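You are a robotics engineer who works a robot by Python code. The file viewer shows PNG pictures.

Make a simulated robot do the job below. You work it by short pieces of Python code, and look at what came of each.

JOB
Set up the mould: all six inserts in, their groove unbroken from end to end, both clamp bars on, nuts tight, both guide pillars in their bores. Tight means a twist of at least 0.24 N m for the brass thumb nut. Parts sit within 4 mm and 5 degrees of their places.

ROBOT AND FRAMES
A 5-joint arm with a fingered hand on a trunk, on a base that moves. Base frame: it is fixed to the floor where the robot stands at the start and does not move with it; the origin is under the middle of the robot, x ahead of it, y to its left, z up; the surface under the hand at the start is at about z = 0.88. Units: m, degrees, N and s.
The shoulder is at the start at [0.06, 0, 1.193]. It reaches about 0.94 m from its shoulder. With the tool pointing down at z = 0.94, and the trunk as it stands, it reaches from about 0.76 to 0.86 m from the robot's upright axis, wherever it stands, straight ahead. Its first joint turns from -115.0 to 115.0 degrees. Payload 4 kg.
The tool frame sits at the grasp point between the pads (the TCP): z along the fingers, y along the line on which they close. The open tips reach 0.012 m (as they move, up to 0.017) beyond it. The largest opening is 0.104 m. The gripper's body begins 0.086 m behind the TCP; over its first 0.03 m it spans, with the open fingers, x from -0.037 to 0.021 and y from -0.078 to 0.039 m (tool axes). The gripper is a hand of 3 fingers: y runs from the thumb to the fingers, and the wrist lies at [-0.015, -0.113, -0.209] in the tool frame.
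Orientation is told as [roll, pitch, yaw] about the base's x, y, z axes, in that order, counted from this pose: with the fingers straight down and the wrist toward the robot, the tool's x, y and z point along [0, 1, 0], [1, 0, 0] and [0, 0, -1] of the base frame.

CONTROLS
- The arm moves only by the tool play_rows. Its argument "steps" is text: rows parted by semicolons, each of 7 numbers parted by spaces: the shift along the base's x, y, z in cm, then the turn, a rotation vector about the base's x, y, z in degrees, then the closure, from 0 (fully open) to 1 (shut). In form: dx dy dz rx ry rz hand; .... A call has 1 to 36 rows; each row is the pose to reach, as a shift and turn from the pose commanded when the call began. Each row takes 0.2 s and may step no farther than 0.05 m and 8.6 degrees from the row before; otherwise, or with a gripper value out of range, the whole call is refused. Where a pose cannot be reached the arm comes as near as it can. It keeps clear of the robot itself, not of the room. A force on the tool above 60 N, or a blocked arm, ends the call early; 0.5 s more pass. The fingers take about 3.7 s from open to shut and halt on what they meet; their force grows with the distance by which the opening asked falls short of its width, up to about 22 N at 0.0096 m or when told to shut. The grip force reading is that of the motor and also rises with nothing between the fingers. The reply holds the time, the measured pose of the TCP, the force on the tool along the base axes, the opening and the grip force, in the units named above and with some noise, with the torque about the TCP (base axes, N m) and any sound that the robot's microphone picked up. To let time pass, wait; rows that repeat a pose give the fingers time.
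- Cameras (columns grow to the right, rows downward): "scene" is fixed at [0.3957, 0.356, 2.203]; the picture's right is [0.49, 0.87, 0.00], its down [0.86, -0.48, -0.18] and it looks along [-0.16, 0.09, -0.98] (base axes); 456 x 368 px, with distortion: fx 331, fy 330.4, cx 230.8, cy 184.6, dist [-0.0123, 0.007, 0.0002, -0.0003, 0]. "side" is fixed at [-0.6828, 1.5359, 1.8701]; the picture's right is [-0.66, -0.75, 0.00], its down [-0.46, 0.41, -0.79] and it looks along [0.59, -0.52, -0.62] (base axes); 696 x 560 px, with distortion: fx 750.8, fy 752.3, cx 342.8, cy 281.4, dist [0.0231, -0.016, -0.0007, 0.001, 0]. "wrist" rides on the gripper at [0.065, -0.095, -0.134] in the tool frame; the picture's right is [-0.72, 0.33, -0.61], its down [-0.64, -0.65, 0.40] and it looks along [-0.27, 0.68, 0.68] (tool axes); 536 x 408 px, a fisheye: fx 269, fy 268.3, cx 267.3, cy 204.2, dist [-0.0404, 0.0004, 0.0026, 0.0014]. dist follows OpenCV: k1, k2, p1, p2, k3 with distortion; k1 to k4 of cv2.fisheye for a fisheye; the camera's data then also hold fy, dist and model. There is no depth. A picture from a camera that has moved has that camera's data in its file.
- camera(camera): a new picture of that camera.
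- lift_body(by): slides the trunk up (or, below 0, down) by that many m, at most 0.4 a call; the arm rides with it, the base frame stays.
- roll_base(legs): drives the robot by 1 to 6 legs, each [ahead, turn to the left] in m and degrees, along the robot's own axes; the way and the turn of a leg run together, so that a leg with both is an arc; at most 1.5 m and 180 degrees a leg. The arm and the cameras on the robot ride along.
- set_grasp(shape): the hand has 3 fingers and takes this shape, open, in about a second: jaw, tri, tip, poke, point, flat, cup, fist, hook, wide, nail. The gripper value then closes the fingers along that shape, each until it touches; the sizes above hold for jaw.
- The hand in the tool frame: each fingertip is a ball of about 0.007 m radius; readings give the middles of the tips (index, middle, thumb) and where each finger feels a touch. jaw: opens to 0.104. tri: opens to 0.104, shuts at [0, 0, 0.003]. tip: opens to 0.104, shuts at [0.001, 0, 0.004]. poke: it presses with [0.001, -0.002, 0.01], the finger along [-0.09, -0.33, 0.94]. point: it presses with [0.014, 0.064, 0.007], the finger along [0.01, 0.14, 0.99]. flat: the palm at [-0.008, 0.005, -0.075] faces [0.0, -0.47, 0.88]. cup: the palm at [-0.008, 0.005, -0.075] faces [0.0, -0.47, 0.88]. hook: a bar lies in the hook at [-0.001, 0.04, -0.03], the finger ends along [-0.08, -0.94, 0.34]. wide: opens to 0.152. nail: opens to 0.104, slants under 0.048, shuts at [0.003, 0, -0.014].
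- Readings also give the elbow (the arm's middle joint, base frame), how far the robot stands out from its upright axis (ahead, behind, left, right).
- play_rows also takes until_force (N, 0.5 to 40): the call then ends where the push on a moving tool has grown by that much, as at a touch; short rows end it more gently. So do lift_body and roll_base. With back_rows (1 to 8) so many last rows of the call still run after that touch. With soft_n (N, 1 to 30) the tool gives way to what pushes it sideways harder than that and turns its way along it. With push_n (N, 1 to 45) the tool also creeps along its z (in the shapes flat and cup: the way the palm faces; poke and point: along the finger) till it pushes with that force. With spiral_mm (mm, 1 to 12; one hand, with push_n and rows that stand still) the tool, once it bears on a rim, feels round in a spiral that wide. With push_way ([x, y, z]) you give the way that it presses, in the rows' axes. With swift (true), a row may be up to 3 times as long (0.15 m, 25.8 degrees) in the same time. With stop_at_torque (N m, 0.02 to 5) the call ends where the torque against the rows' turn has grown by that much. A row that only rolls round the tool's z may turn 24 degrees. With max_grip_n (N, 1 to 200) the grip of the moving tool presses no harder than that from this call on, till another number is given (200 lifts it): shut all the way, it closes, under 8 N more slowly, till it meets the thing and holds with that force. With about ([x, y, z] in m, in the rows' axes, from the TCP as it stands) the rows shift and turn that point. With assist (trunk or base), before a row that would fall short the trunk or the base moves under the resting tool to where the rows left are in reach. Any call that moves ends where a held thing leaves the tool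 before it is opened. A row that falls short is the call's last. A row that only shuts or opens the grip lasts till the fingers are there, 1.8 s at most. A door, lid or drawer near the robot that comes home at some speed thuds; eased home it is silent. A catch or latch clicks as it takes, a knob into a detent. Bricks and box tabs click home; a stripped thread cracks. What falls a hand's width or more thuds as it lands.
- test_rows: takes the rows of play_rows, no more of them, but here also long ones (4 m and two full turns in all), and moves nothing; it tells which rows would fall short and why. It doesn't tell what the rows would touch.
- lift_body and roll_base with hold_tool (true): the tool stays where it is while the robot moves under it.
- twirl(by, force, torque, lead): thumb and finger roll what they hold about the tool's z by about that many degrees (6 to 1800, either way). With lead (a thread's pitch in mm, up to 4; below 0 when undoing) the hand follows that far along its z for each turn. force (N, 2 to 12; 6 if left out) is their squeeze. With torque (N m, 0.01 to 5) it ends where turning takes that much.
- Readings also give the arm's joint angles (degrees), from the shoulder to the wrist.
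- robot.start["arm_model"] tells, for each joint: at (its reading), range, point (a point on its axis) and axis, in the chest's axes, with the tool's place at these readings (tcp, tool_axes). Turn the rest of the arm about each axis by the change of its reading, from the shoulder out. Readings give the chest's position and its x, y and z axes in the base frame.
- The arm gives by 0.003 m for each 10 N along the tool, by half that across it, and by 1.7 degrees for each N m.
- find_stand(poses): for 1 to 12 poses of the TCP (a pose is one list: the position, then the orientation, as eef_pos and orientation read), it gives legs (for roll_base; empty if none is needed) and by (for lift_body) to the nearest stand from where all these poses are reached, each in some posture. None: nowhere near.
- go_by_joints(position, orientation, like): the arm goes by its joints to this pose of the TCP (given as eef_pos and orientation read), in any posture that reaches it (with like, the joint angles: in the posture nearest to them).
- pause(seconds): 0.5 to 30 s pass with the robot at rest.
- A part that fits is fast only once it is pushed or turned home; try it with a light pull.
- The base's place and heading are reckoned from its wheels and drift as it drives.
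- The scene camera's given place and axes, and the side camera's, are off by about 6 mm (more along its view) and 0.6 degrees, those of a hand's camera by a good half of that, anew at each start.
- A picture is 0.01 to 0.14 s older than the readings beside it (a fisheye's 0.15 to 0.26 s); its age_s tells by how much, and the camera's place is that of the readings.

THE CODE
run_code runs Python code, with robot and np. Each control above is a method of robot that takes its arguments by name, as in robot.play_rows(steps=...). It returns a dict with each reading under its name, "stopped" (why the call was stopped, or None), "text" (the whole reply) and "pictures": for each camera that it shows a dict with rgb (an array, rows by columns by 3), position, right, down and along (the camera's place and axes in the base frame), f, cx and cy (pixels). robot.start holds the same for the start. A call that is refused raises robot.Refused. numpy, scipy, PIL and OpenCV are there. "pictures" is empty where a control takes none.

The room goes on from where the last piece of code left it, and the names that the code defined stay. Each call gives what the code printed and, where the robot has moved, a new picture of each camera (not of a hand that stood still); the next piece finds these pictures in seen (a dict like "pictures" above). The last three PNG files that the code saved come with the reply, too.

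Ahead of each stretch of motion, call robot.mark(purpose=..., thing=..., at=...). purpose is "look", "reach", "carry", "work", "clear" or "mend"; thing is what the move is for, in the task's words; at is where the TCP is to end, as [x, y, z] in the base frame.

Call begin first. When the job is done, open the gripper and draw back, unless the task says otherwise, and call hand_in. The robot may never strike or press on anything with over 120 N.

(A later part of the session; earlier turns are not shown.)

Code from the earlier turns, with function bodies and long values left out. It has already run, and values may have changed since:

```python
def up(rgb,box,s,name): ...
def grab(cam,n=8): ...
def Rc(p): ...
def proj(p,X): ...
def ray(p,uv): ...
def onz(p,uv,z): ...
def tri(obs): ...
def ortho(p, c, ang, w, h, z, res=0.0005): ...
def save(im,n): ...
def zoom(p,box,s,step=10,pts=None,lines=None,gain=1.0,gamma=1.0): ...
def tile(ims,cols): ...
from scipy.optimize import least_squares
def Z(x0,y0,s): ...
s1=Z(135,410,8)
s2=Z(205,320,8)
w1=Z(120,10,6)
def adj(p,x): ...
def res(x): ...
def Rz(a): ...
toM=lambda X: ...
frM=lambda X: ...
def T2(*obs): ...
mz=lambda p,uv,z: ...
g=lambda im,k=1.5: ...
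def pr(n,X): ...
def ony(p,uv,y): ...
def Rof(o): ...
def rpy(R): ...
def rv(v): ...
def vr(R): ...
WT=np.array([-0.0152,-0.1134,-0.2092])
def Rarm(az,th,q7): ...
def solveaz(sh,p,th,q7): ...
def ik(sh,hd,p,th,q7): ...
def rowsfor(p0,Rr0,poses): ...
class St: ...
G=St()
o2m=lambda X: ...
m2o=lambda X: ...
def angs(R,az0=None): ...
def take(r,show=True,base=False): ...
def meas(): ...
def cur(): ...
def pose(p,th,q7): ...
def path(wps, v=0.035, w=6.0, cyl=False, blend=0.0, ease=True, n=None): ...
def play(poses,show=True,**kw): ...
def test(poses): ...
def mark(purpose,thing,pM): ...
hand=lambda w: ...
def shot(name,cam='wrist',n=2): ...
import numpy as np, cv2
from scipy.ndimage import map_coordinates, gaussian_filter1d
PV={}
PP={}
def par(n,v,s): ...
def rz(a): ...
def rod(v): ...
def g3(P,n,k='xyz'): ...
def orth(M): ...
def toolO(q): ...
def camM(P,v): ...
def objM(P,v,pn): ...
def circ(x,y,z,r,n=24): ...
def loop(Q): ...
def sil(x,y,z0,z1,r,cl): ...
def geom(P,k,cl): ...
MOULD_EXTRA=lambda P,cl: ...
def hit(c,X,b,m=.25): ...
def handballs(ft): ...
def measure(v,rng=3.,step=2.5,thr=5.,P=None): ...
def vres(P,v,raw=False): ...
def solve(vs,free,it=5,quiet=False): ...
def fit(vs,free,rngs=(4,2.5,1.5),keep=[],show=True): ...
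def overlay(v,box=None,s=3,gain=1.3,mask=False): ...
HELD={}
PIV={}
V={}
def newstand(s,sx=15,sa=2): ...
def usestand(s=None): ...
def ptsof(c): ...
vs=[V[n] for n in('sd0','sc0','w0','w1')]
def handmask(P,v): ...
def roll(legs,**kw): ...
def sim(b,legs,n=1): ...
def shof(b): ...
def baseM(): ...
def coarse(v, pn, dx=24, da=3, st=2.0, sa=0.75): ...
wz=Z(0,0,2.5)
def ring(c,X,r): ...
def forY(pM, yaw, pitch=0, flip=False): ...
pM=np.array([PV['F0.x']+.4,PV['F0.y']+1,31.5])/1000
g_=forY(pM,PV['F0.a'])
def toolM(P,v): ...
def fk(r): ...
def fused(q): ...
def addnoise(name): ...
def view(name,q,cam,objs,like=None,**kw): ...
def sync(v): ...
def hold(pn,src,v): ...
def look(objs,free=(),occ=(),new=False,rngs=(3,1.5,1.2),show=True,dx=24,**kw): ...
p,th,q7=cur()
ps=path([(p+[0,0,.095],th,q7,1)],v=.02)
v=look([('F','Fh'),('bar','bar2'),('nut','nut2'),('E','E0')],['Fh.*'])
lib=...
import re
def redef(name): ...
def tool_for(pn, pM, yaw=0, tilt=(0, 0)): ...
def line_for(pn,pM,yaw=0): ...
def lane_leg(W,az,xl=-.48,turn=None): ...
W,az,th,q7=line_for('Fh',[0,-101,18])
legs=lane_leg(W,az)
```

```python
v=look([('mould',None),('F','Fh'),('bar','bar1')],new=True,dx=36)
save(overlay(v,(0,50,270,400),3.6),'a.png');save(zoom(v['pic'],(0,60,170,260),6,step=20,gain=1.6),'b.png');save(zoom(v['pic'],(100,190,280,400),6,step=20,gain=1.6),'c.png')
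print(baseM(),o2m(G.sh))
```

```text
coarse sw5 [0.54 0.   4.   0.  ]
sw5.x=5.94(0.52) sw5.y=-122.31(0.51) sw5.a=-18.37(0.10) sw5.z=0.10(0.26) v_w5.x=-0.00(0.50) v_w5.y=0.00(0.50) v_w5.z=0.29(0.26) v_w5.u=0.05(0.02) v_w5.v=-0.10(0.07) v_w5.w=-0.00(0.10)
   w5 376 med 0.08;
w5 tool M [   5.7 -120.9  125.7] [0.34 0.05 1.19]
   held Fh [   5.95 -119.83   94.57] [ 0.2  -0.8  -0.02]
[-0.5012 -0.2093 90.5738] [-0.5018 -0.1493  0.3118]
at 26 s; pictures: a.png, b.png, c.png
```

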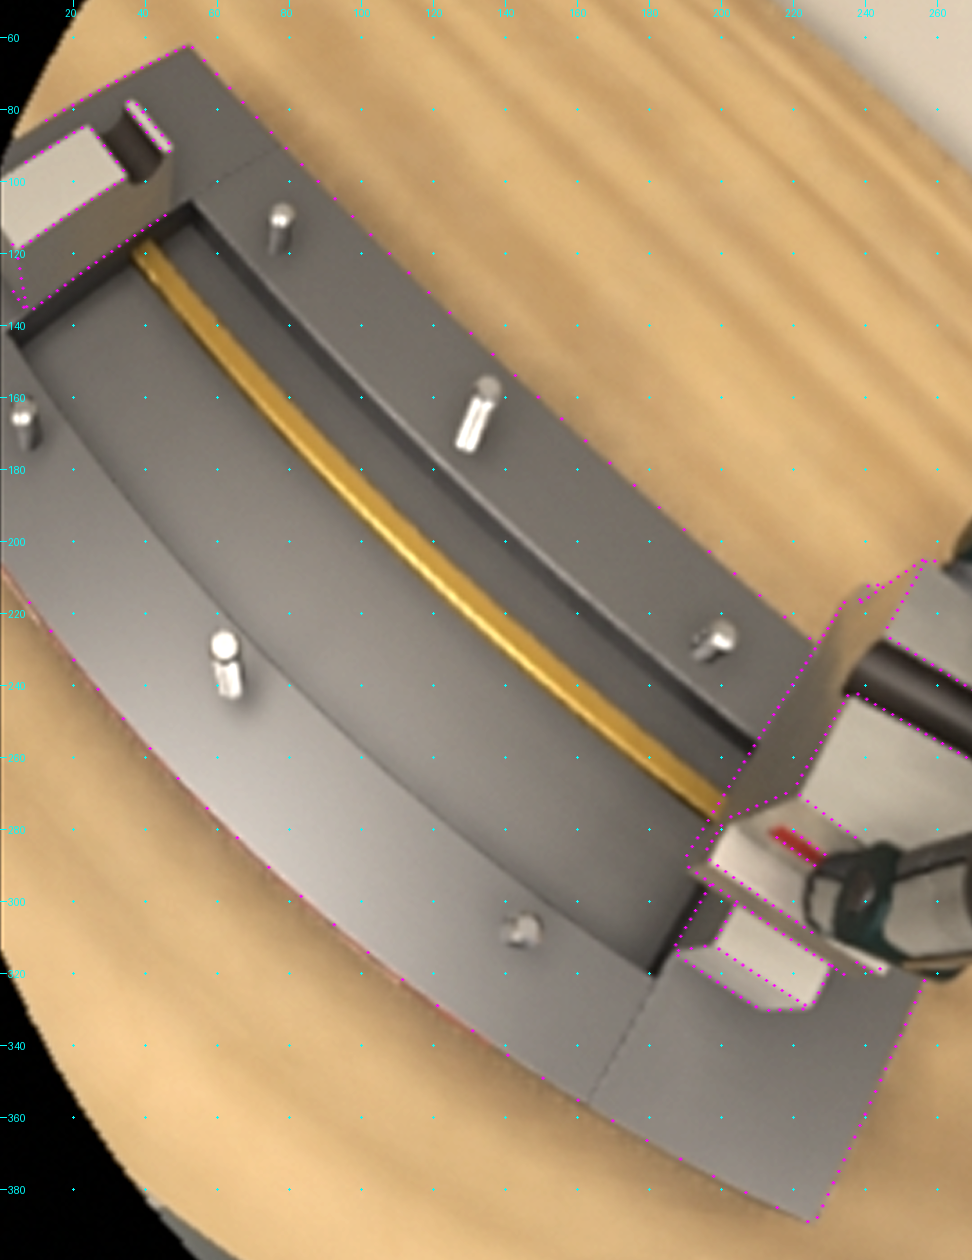

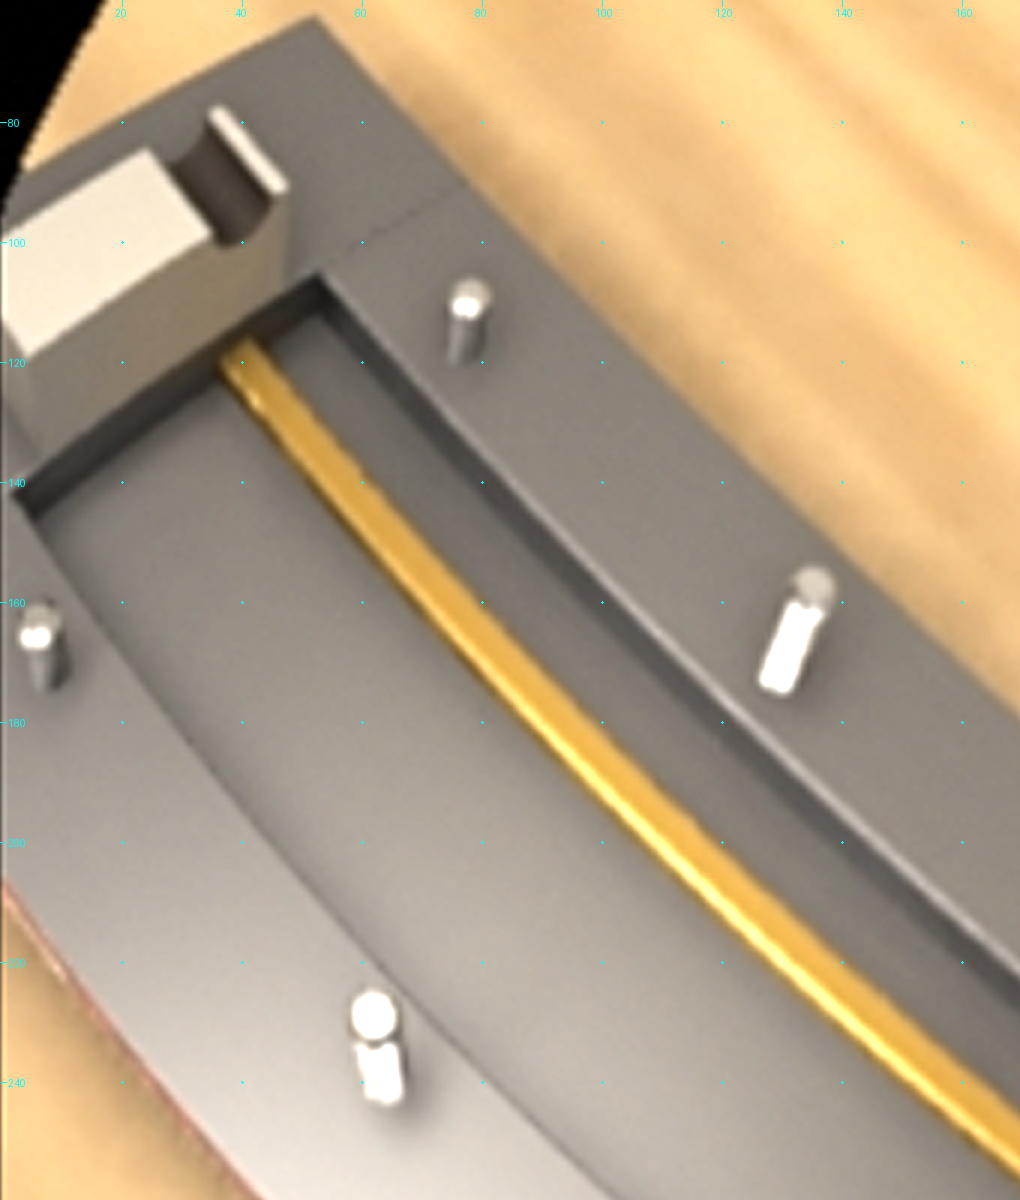

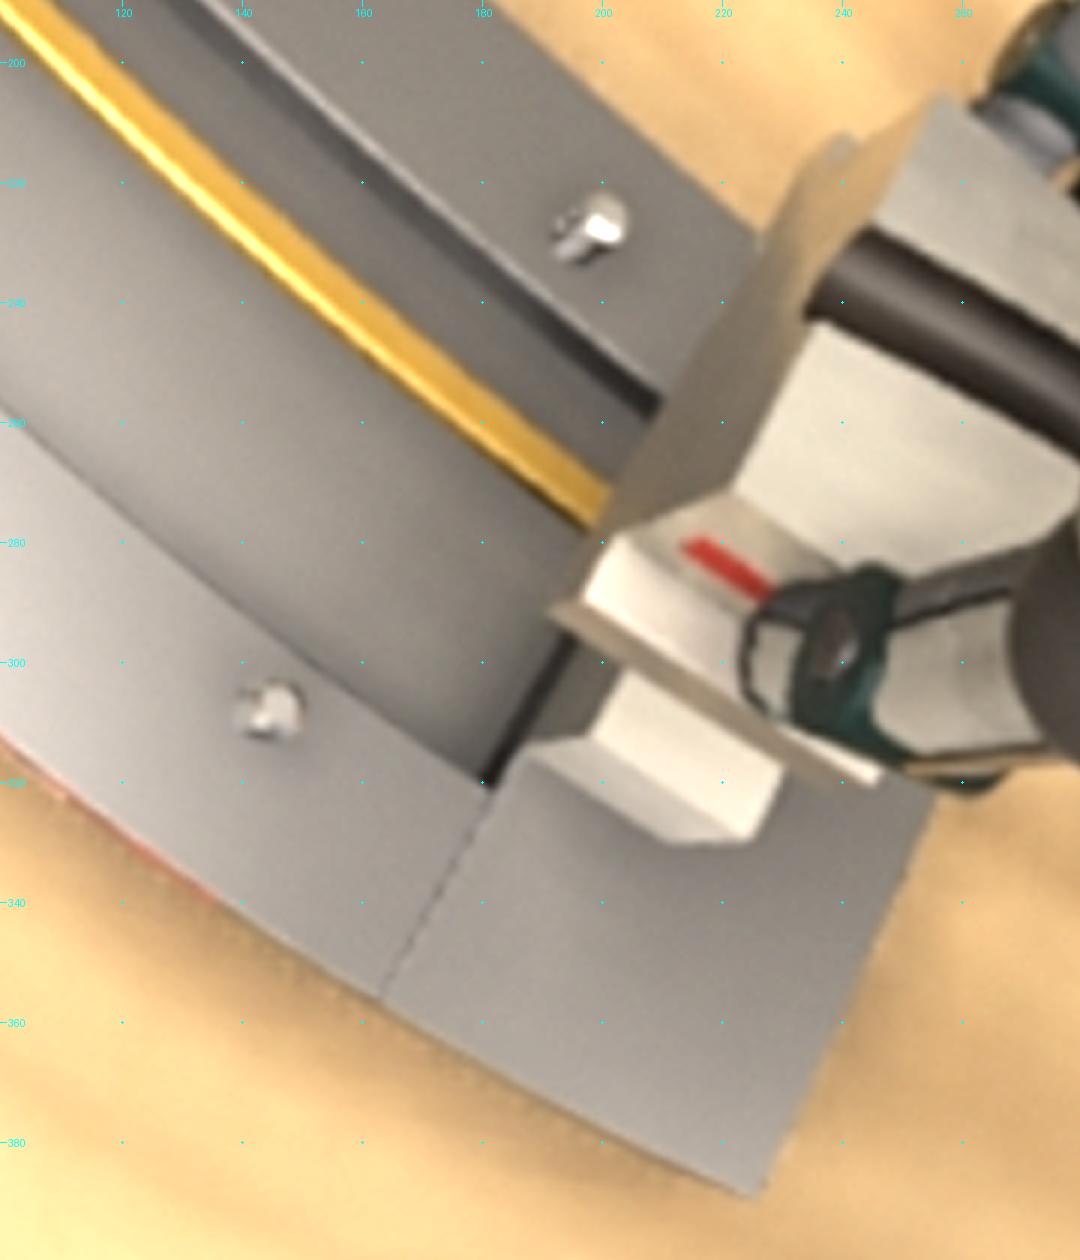

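```python
vs.append(v);sv=view('sd5',shot('sd5','side',4),'side',[('F','Fh'),('mould',None)],like=v);vs.append(sv)
wc=Z(0,60,6)
for n,sg,a,b,c in[('studF',-1,wc(374,1014),s1(1144,43),w1(346,188)),('studB',1,wc(814,584),s2(208,594),w1(507,241))]:
    for k,x in zip('xyz',(48*sg,0,57)): par(f'lm_{n}.{k}',x,5)
    v.setdefault('pts',[]).append((n,a));V['sd0']['pts'].append((n,b))
fit(vs,[n for n in PV],(1.5,1.2),show=False);sync(v)
print({k:round(PV[k],2) for k in PV if k.startswith(('he.','zt','m.','Fh','L','lm_st','lm_pin'))})
def prof(v,z,ys,xs):
    X=np.stack(np.broadcast_arrays(xs[None,:],ys[:,None],z),-1);u=proj(camM(PV,v),X)
    return np.stack([map_coordinates(v['pic']['avg'][...,k],[u[...,1],u[...,0]],order=1).mean(0) for k in range(3)],-1)
def plot(curves,xs,name,W=1400,H=300,tick=5):
    ims=[]
    for c in curves:
        im=np.full((H,W,3),255,np.uint8);f=lambda x:int((x-xs[0])/(xs[-1]-xs[0])*(W-1))
        for x in np.arange(np.ceil(xs[0]),xs[-1]):
            cv2.line(im,(f(x),0),(f(x),H),(170,)*3 if x%tick==0 else (235,)*3)
            if x%tick==0: cv2.putText(im,str(int(x)),(f(x)+2,H-5),0,.4,(0,0,0))
        for k in range(3): cv2.polylines(im,[np.array([[f(x),H-1-y/c.max()*(H-10)] for x,y in zip(xs,c[:,k])],np.int32)],False,tuple(220*(j==k) for j in range(3)),1,cv2.LINE_AA)
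        ims.append(im)
    save(tile(ims,1),name)
xs=np.arange(-45,50,.1)
plot([prof(V[n],28.,np.arange(-70,-20,.5),xs) for n in('w5','sd0','sc0')],xs,'a.png')
for n in('w5','sd0','sc0'): print(camM(PV,V[n])['position'])
print(line_for('Fh',[0,-101,18]),o2m(G.sh))
```

```text
{'he.x': -0.41, 'he.y': 0.56, 'he.z': 0.62, 'he.u': -0.21, 'he.v': 0.02, 'he.w': -0.06, 'he.f': 0.0, 'zt': 880.83, 'L': 56.08, 'Lf': 72.35, 'm.W': 149.68, 'm.L': 388.68, 'm.z': 27.88, 'm.px': 71.5, 'm.py': 250.66, 'm.Z': 54.1, 'm.e': 28.43, 'm.gl': 17.96, 'm.gr': 6.15, 'm.bx': 51.44, 'm.by': 173.34, 'm.br': 9.68, 'm.bR': 15.21, 'lm_pinFL.x': -48.32, 'lm_pinFL.y': 89.65, 'lm_pinFL.z': 41.19, 'lm_pinBL.x': 47.87, 'lm_pinBL.y': 89.11, 'lm_pinBL.z': 39.8, 'lm_pinFR.x': -47.69, 'lm_pinFR.y': -90.08, 'lm_pinFR.z': 40.65, 'lm_pinBR.x': 47.46, 'lm_pinBR.y': -90.04, 'lm_pinBR.z': 40.55, 'Fh.x': 0.17, 'Fh.y': 1.06, 'Fh.z': -31.23, 'Fh.u': 0.15, 'Fh.v': -0.62, 'Fh.a': -0.56, 'lm_studF.x': -47.9, 'lm_studF.y': 0.05, 'lm_studF.z': 54.05, 'lm_studB.x': 47.5, 'lm_studB.y': 0.04, 'lm_studB.z': 54.55}
[-89.6382 -59.0333 258.548 ]
[-556.1483  681.4525  986.1702]
[  84.3525 -771.61   1329.0554]
(array([-0.1102, -0.1198]), np.float64(1.222300352180833), np.float64(143.75986748386808), np.float64(0.3620877184028865)) [-0.5016 -0.1492  0.3116]
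at 26 s; pictures: a.png
```

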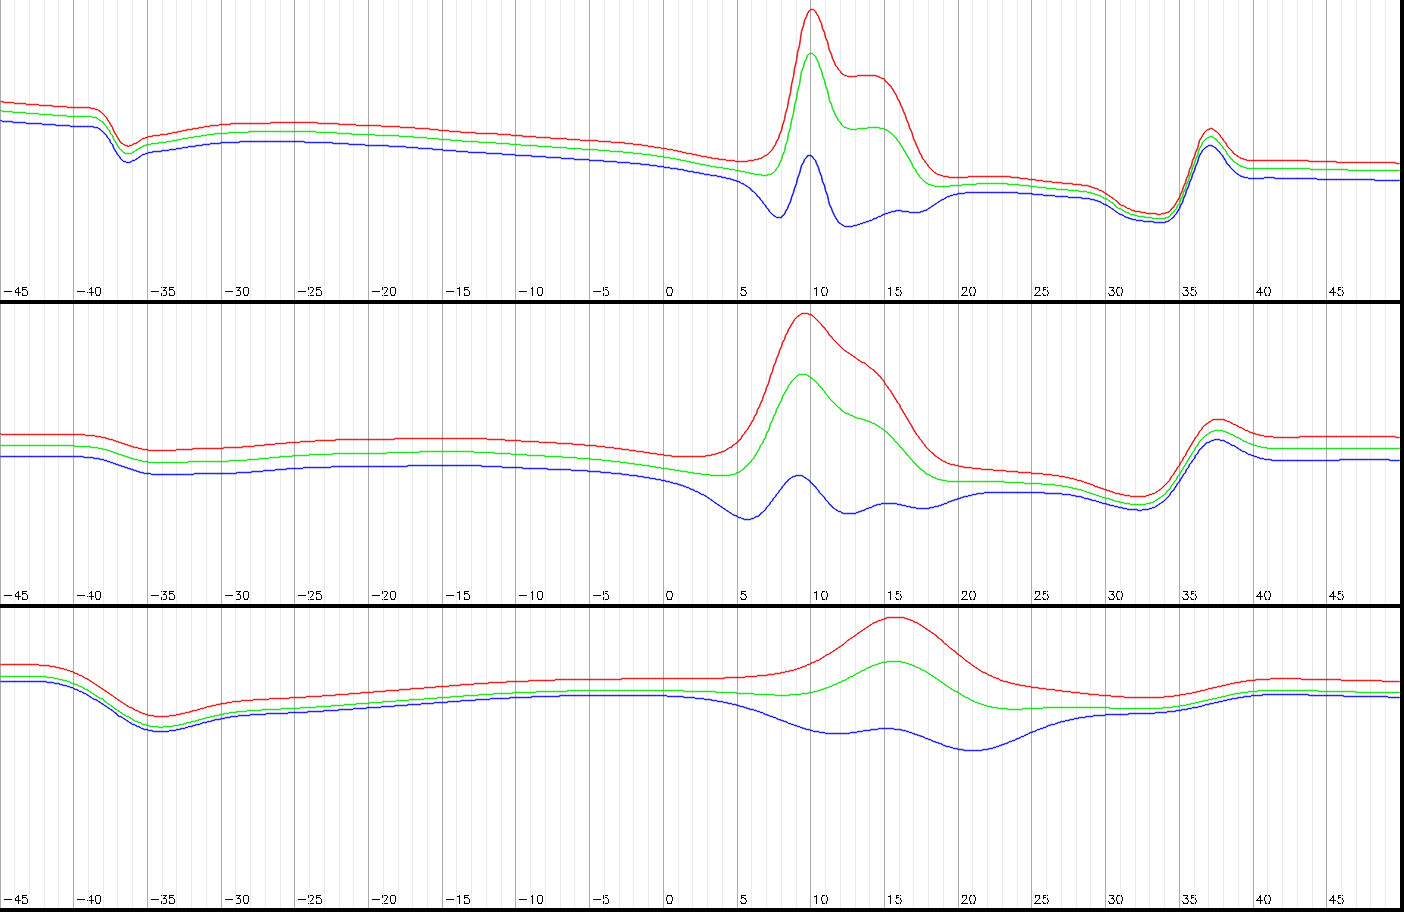

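```python
par('m.cf',-37.7,.3);par('m.cb',36.5,.3);par('m.px',73,.1);par('m.sz',54,.5);par('m.sr',4,.3);par('m.sx',47.8,.3)
def MOULD_EXTRA(P,cl):
    py=P['m.py']/2-3
    return [((P['m.cf'],-py,P['m.z']),(P['m.cf'],py,P['m.z'])),((P['m.cb'],-py,P['m.z']-1.5),(P['m.cb'],py,P['m.z']-1.5))]+circ(P['m.sx'],0,P['m.sz'],P['m.sr'],10)+circ(-P['m.sx'],0,P['m.sz'],P['m.sr'],10)
fit(vs,[n for n in PV],(1.2,),show=False);sync(v);print({k:round(PV[k],2) for k in PV if k.startswith(('m.c','m.s','he.'))})
def place(pn,pM,yaw=0,wt=(.02,1,1),x0=None,tilt=(0,0)):
    B=HELD[pn];Ro=B@rod([PV[pn+'.u'],PV[pn+'.v'],0])@rz(PV.get(pn+'.a',0));to=B@g3(PV,pn)/1000;want=rod([*tilt,0])@rz(yaw)
    def f(x,raw=False):
        p,R=pose(x[:3],x[3],x[4]);e=vr(rz(G.a)@R@Ro@want.T)
        if wt[2]==0: e=np.degrees(np.cross(want[:,2],(rz(G.a)@R@Ro)[:,2]))
        return e if raw else np.r_[(o2m(p+R@to)*1000-pM)*10,e*wt]
    o=least_squares(f,np.r_[m2o(np.array(pM)/1000),x0 or cur()[1:]]);G.err=f(o.x,True);return o.x[:3],o.x[3],o.x[4]
def soft(ps):
    # finish with a very short last step, so that the arm has settled for the picture
    a=ps[-2] if len(ps)>1 else (*G.cmd,G.h);b=ps[-1];d=np.linalg.norm(b[0]-a[0]);k=min(.1,.0003/max(d,1e-6))
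    return ps[:-1]+[(b[0]+(a[0]-b[0])*k,rv(vr(a[1]@b[1].T)*k)@b[1],b[2]),b]
def go(wps,chk=True,**kw):
    pk={k:kw.pop(k) for k in list(kw) if k in('v','w','cyl','blend','ease','n')}
    ps=path(wps,**pk)
    if not kw.get('until_force') and len(ps)<36: ps=soft(ps)
    if chk:
        t=robot.test_rows(steps=rowsfor(*G.cmd,ps))['text'].split('\n')[0]
        if not t.startswith('every'): raise RuntimeError(t)
    return play(ps,**kw)
a=place('Fh',[0,-100,64]);b=place('Fh',[0,-100,33]);print(G.err,b)
mark('carry','insert F (right-most of the groove)',[0,-.105,.049])
r=go([(*a,1),(*b,1)],v=.015,blend=.008)
v=look([('mould',None),('F','Fh')],['Fh.*'])
save(overlay(v,(100,150,330,380),5),'a.png')
```

```text
{'he.x': -0.39, 'he.y': 0.58, 'he.z': 0.63, 'he.u': -0.21, 'he.v': 0.02, 'he.w': -0.06, 'he.f': 0.0, 'm.cf': -37.32, 'm.cb': 36.53, 'm.sz': 53.35, 'm.sr': 3.69, 'm.sx': 47.8}
[1.5408 0.     0.0004] (array([0.118 , 0.9661, 0.9449]), np.float64(143.69183819257694), np.float64(3.116359194078158))
t 28.5 stop stopped in row 6: the held thing left the tool; the commanded pose is now the measured one | M [  -0.4 -103.3   72.3] rpyM [1.7 0.6 1.1] F [-0.8  0.5  1. ] T [-0.   -0.01 -0.02] w 0.0042 gf 0.0 q [87.1, 30.4, 0.0, 124.0, 0.0, -10.7, 2.9]
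    {'touch': [[0.0038, 0.0085, 0.0092], None, None], "joints allow a turn about the tool's z of": [0.0, 0.0], 'stopped in row 6': 'the held thing left the tool; the commanded pose is now the measured one'}
Fh.x=0.07(0.23) Fh.y=1.79(0.49) Fh.z=-31.04(0.42) Fh.u=3.52(0.83) Fh.v=-2.91(0.67) Fh.a=1.77(0.59) v_w6.x=0.69(0.07) v_w6.y=0.93(0.13) v_w6.z=0.33(0.11) v_w6.u=0.08(0.04) v_w6.v=-0.09(0.06) v_w6.w=0.13(0.03)
   w6 319 med 0.1;
w6 tool M [  -0.2 -101.7   72.7] [1.81 0.58 1.32]
   held Fh [ -0.42 -99.17  41.75] [ 4.94 -2.5   2.65]
at 28 s; pictures: scene, wrist, side, a.png
```

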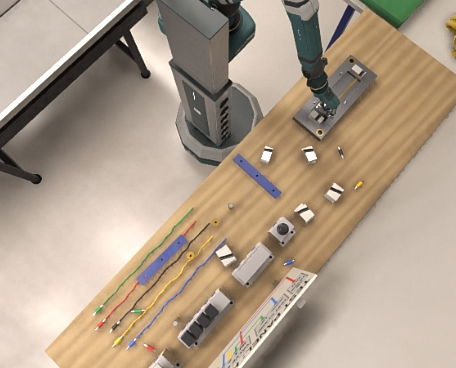

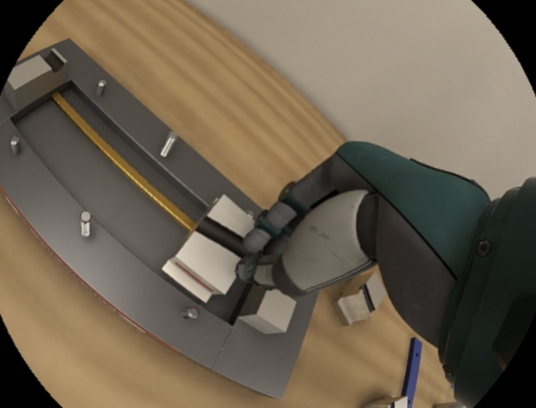

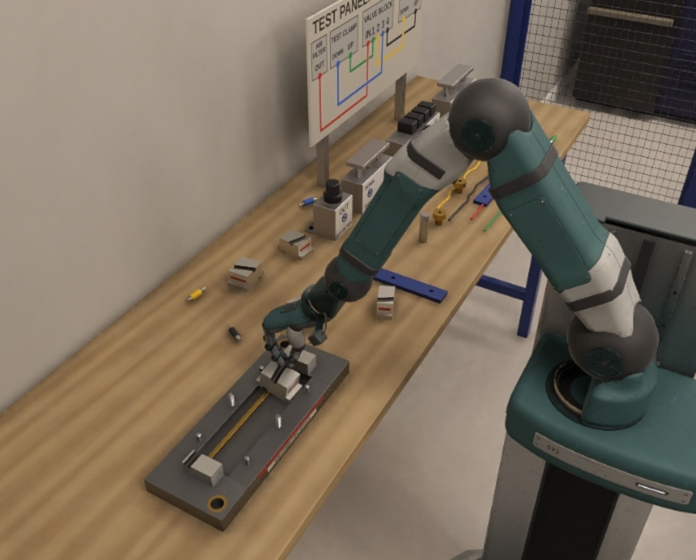

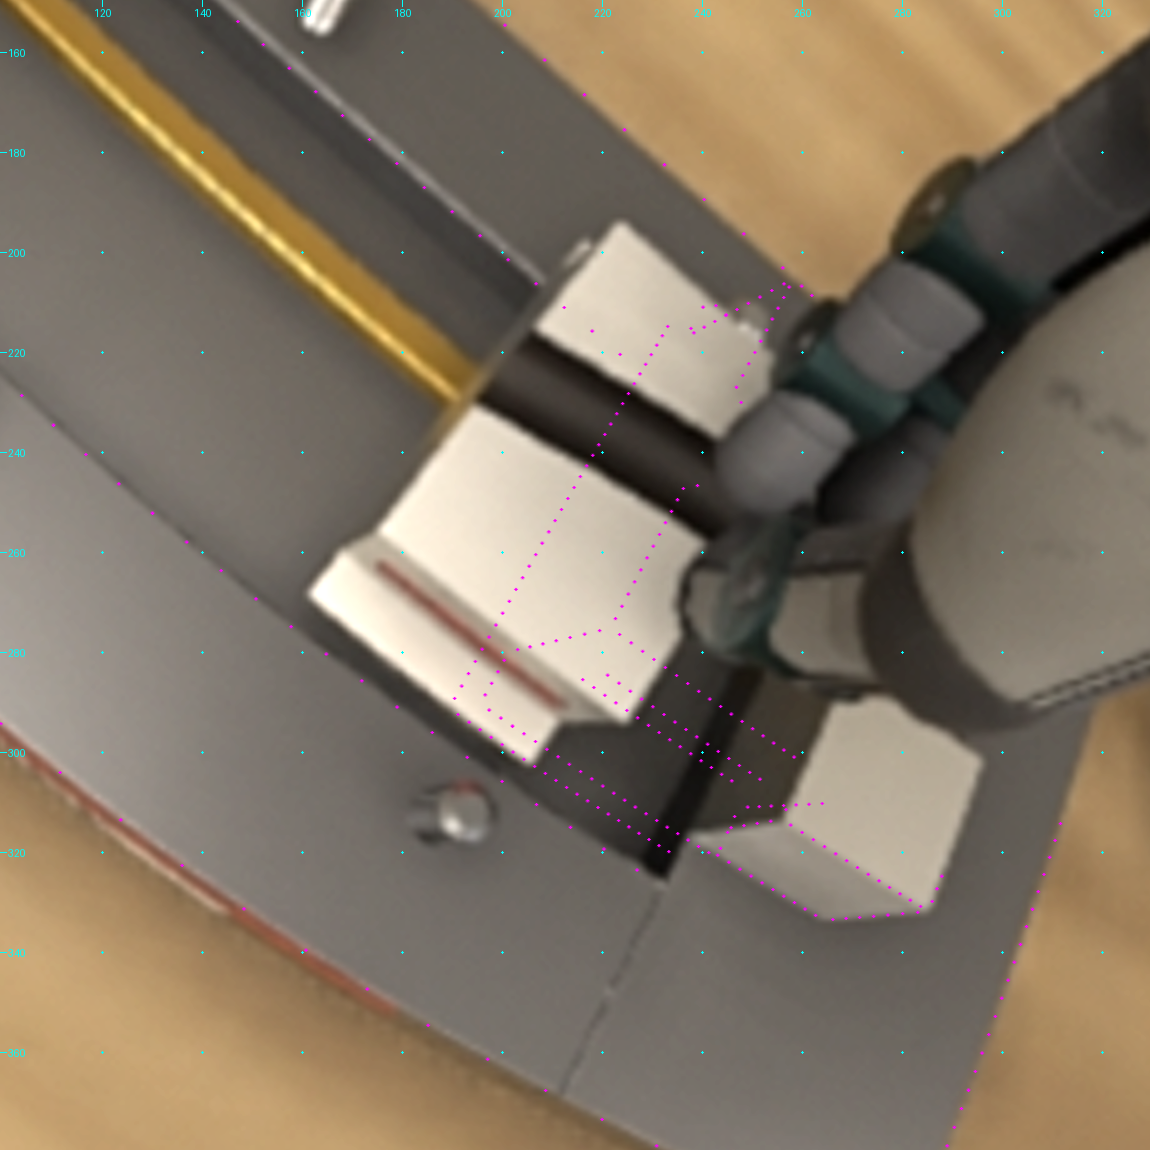

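```python
print(r['text'])
for c,x,s in zip('xyzuva',(5,-80,22,0,-8,0),(10,15,6,6,8,10)): par('F2.'+c,x,s)
v=V['w6'];v['objs']=[('mould',None),('F','F2')];wd=Z(100,150,5)
v['pts']=[(('F2',(28,20,36)),wd(621,221)),(('F2',(-28,20,36)),wd(378,533)),(('F2',(-28,-20,36)),wd(629,721)),(('F2',(-36,20,10)),wd(308,593)),(('F2',(-36,-20,10)),wd(531,765))]
sv=view('sd6',shot('sd6','side',4),'side',[('F','F2'),('mould',None)],like=v)
v['meas']=[];solve([v],['F2.*'],10);v['pts']=[]
fit([v,sv],['F2.*','v_w6.*'],(2,1.2));sync(v)
save(overlay(v,(130,170,310,350),6),'a.png');save(overlay(sv,(235,310,345,420),9,gain=1.6),'b.png')
for L in G.log[-5:]: print(L['time'],L['gripper_width'],L['grasp_force'],L['fingertips'],L.get('touch'))
```

```text
time: 28.5
eef_pos: [0.118, 0.9645, 0.953]
orientation: [1.7, 0.6, 19.5]
force: [-0.9, 0.2, 1.0]
ft_torque: [0.0, -0.01, -0.02]
gripper_width: 0.0042
grasp_force: 0.0
shape: jaw
fingertips: [[0.0064, 0.0055, 0.0036], [-0.0107, 0.0121, 0.0043], [-0.0001, -0.0065, 0.0031]]
touch: [[0.0038, 0.0085, 0.0092], -, -]
joint angles: [87.1, 30.4, 0.0, 124.0, 0.0, -10.7, 2.9]
elbow: [-0.1556, 0.8381, 1.4664]
joints allow a turn about the tool's z of: [0.0, 0.0]
trunk travel left (down, up): [-0.706, 0.284]
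robot x, y, heading: [-0.3224, 0.7029, 109.0]
stands out: [0.286, 0.286, 0.326, 0.554]
chest position: [-0.3241, 0.7058, 1.1923]
chest axes: [[-0.3249, 0.9457, 0.0001], [-0.9457, -0.3249, -0.0002], [-0.0001, -0.0001, 1.0]]
stopped in row 6: the held thing left the tool; the commanded pose is now the measured one
v_w6.x=0.68(0.07) v_w6.y=1.13(0.11) v_w6.z=0.42(0.11) v_w6.u=0.03(0.04) v_w6.v=-0.07(0.06) v_w6.w=0.11(0.03) F2.x=4.99(0.15) F2.y=-78.87(0.21) F2.z=24.43(0.22) F2.u=0.08(0.31) F2.v=-10.37(0.20) F2.a=-1.08(0.16)
   w6 492 med 0.09;   sd6 372 med 0.07;
17.5 0.0754 0.0 [[0.0061, 0.044, 0.0058], [-0.011, 0.044, 0.0042], [-0.0004, -0.0448, 0.003]] None
19.6 0.0479 21.8 [[0.0066, 0.0323, 0.0034], [-0.0108, 0.0321, 0.0035], [0.0011, -0.0324, 0.0034]] [[0.0059, 0.0287, 0.0044], [-0.011, 0.0281, 0.0031], [0.0002, -0.0284, 0.0033]]
21.3 0.0476 21.6 [[0.0053, 0.0323, 0.0036], [-0.0108, 0.0321, 0.0035], [-0.0002, -0.0328, 0.0034]] [[0.005, 0.0282, 0.0036], [-0.0108, 0.0279, 0.0037], [0.0004, -0.0277, 0.0029]]
26.5 0.0473 21.5 [[0.0058, 0.032, 0.0033], [-0.0113, 0.0323, 0.0042], [-0.0014, -0.033, 0.0034]] [[0.0056, 0.028, 0.0043], [-0.0114, 0.028, 0.0034], [-0.0008, -0.028, 0.0031]]
28.5 0.0042 0.0 [[0.0064, 0.0055, 0.0036], [-0.0107, 0.0121, 0.0043], [-0.0001, -0.0065, 0.0031]] [[0.0038, 0.0085, 0.0092], None, None]
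at 28 s; pictures: a.png, b.png
```

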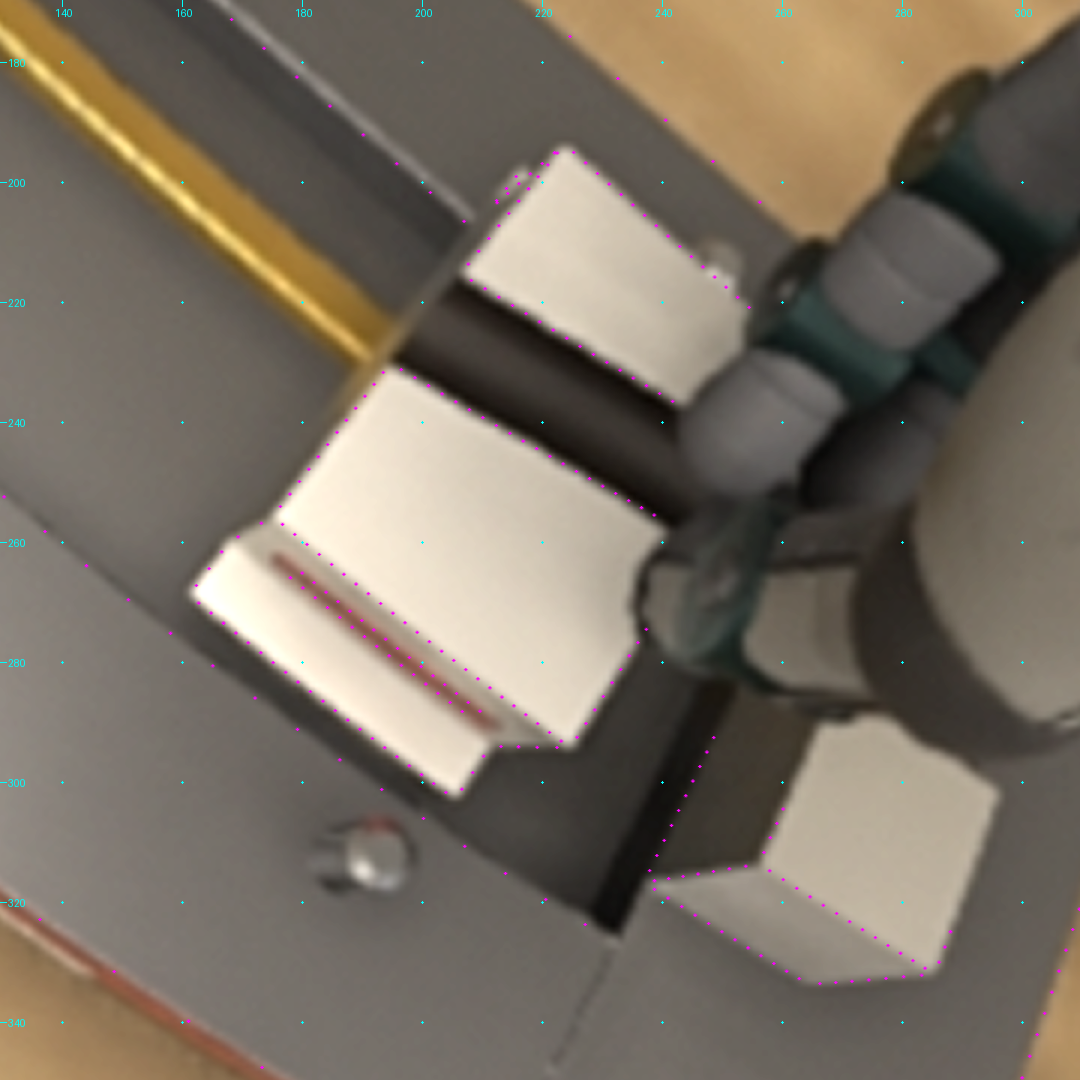

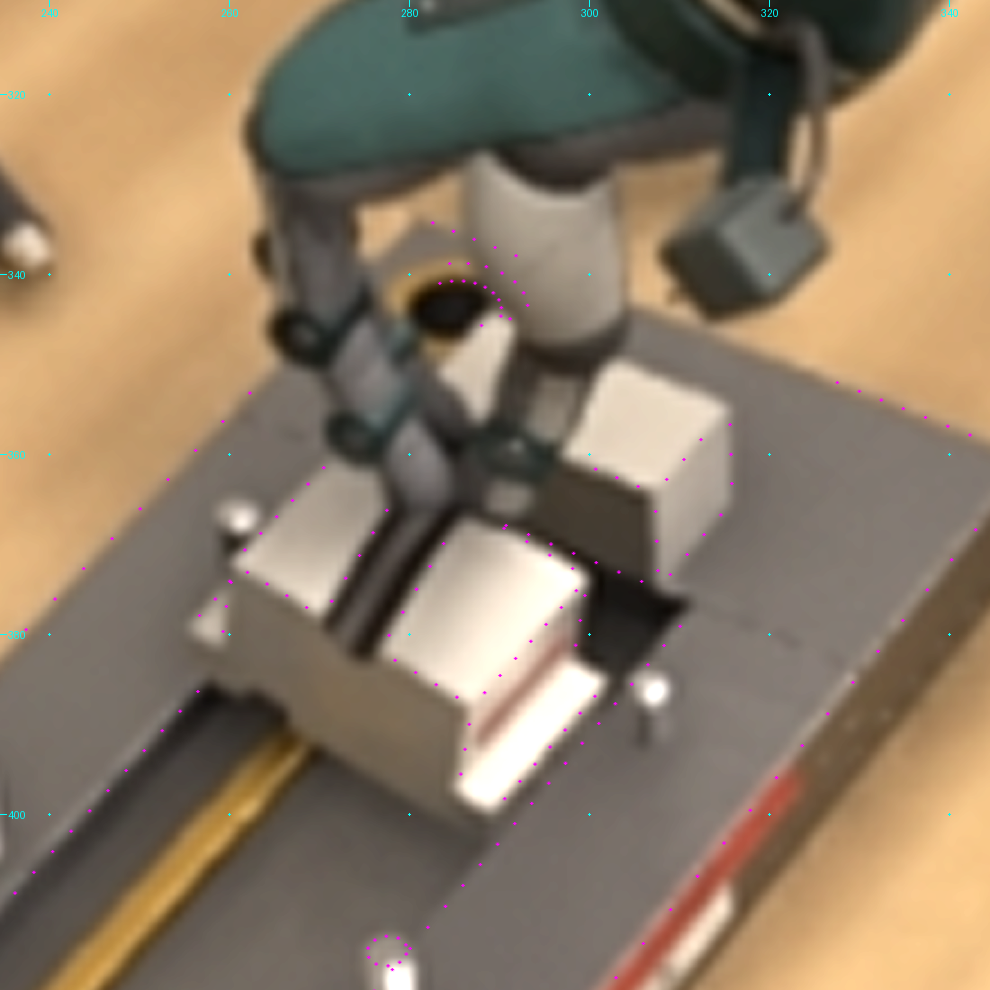

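```python
pF,RF=objM(PV,v,'F2');gM=(pF+RF@[0,0,29.5])/1000;upv=rz(-G.a)@RF[:,2]
g_=forY(gM,PV['F2.a'],pitch=10.4);print(gM,g_)
p,th,q7=cur();G.h=0.97
mark('mend','insert F (right-most of the groove)',gM)
r=go([(p+[0,0,.010],th,q7,.93),(g_[0]+upv*.028,*g_[1:],hand(.068))],v=.008,blend=.004)
v=look([('mould',None),('F','F2')],['F2.*'])
print(G.r['fingertips'])
```

```text
[-0.0003 -0.0789  0.0535] (array([0.1103, 0.9877, 0.9342]), np.float64(132.23231946850095), np.float64(8.376392208144054))
t 31.8 stop None | M [ -6.  -80.5  80.4] rpyM [  6.3 -10.   -1.2] F [-0.   0.9  0. ] T [0.01 0.01 0.01] w 0.0672 gf 0.1 q [84.8, 29.8, 0.0, 131.7, 0.0, -28.9, 8.4]
    {"joints allow a turn about the tool's z of": [0.0, 0.0]}
    meas-cmd mm [-0.1 -1.7 -0.6] deg [-0.11  0.38 -0.14]
F2.x=5.15(0.30) F2.y=-78.80(0.26) F2.z=24.35(0.29) F2.u=-0.04(0.37) F2.v=-10.59(0.25) F2.a=-1.17(0.20) v_w7.x=0.33(0.08) v_w7.y=0.23(0.13) v_w7.z=-0.18(0.08) v_w7.u=-0.05(0.04) v_w7.v=-0.03(0.06) v_w7.w=0.05(0.03)
   w7 479 med 0.16;
w7 tool M [ -5.1 -79.8  80.1] [  6.26 -10.08  -1.02]
[[0.0064, 0.041, 0.0037], [-0.011, 0.0401, 0.0039], [0.0002, -0.0421, 0.0022]]
at 32 s; pictures: scene, wrist, side
```

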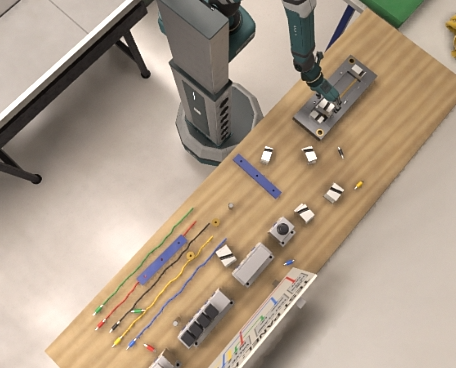

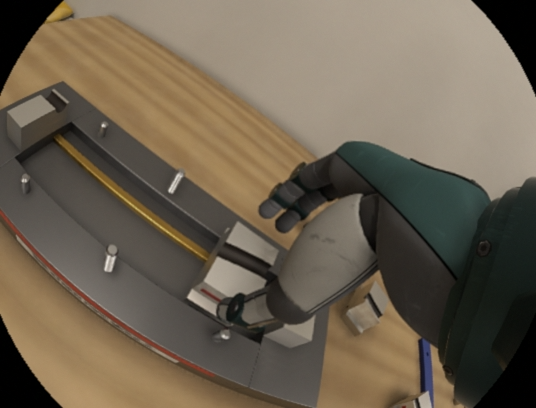

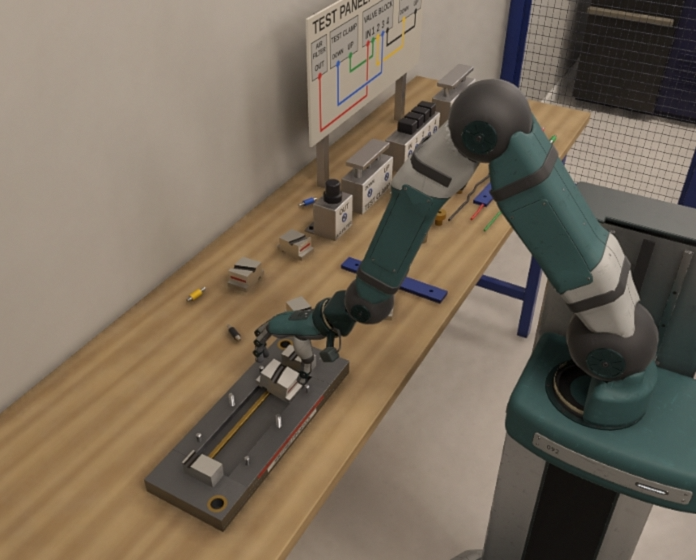

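```python
pF,RF=objM(PV,v,'F2');gM=(pF+RF@[0,1.5,29.5])/1000
g_=forY(gM,PV['F2.a'],pitch=10.5)
mark('mend','insert F (right-most of the groove)',gM)
r=go([(*g_,G.h)],v=.006,until_force=4)
def grip(f,**kw):
    r=play([(*G.cmd,1.0)],max_grip_n=f,**kw);print('    tips',G.r['fingertips']);return r
if not r['stopped']:
    r=grip(12)
    v=look([('mould',None),('F','F2')],['F2.*'])
    save(overlay(v,(170,180,330,340),7),'a.png')
    s=shot('x','side',3);save(zoom(s,(235,310,345,420),9,gain=1.7),'b.png')
```

```text
t 33.7 stop None | M [ -0.2 -77.5  53.3] rpyM [  6.6 -10.4  -1.2] F [-0.4 -0.1 -0.5] T [-0.03  0.01 -0.01] w 0.0672 gf 0.0 q [84.6, 34.9, 0.0, 129.9, 0.0, -32.7, 8.8]
    {"joints allow a turn about the tool's z of": [0.0, 0.0]}
    meas-cmd mm [ 0.1 -0.2 -0.1] deg [0.02 0.11 0.01]
t 35.1 stop None | M [ -0.4 -77.5  53.1] rpyM [  6.6 -10.4  -1.2] F [-0.  -0.4 -0.5] T [ 0.09 -0.02  0.05] w 0.05 gf 11.8 q [84.6, 35.0, 0.0, 129.9, 0.0, -32.7, 8.8]
    {'mean force': [0.07, -0.02, 0.12], 'touch': [[0.0058, 0.0273, 0.004], [-0.0102, 0.0268, 0.0045], [0.0, -0.0287, 0.0035]], "joints allow a turn about the tool's z of": [0.0, 0.0]}
    meas-cmd mm [-0.1 -0.3 -0.3] deg [0.02 0.11 0.01]
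    tips [[0.0058, 0.0317, 0.0039], [-0.0113, 0.0328, 0.0035], [0.0006, -0.0345, 0.0033]]
F2.x=4.27(0.34) F2.y=-78.96(0.23) F2.z=24.28(0.34) F2.u=-0.09(0.31) F2.v=-10.41(0.29) F2.a=-1.11(0.19) v_w8.x=-0.56(0.06) v_w8.y=0.40(0.11) v_w8.z=-0.42(0.07) v_w8.u=0.03(0.04) v_w8.v=0.04(0.06) v_w8.w=0.07(0.03)
   w8 426 med 0.19;
w8 tool M [ -0.4 -76.5  53. ] [  6.62 -10.37  -1.07]
at 35 s; pictures: scene, wrist, side, a.png, b.png
```

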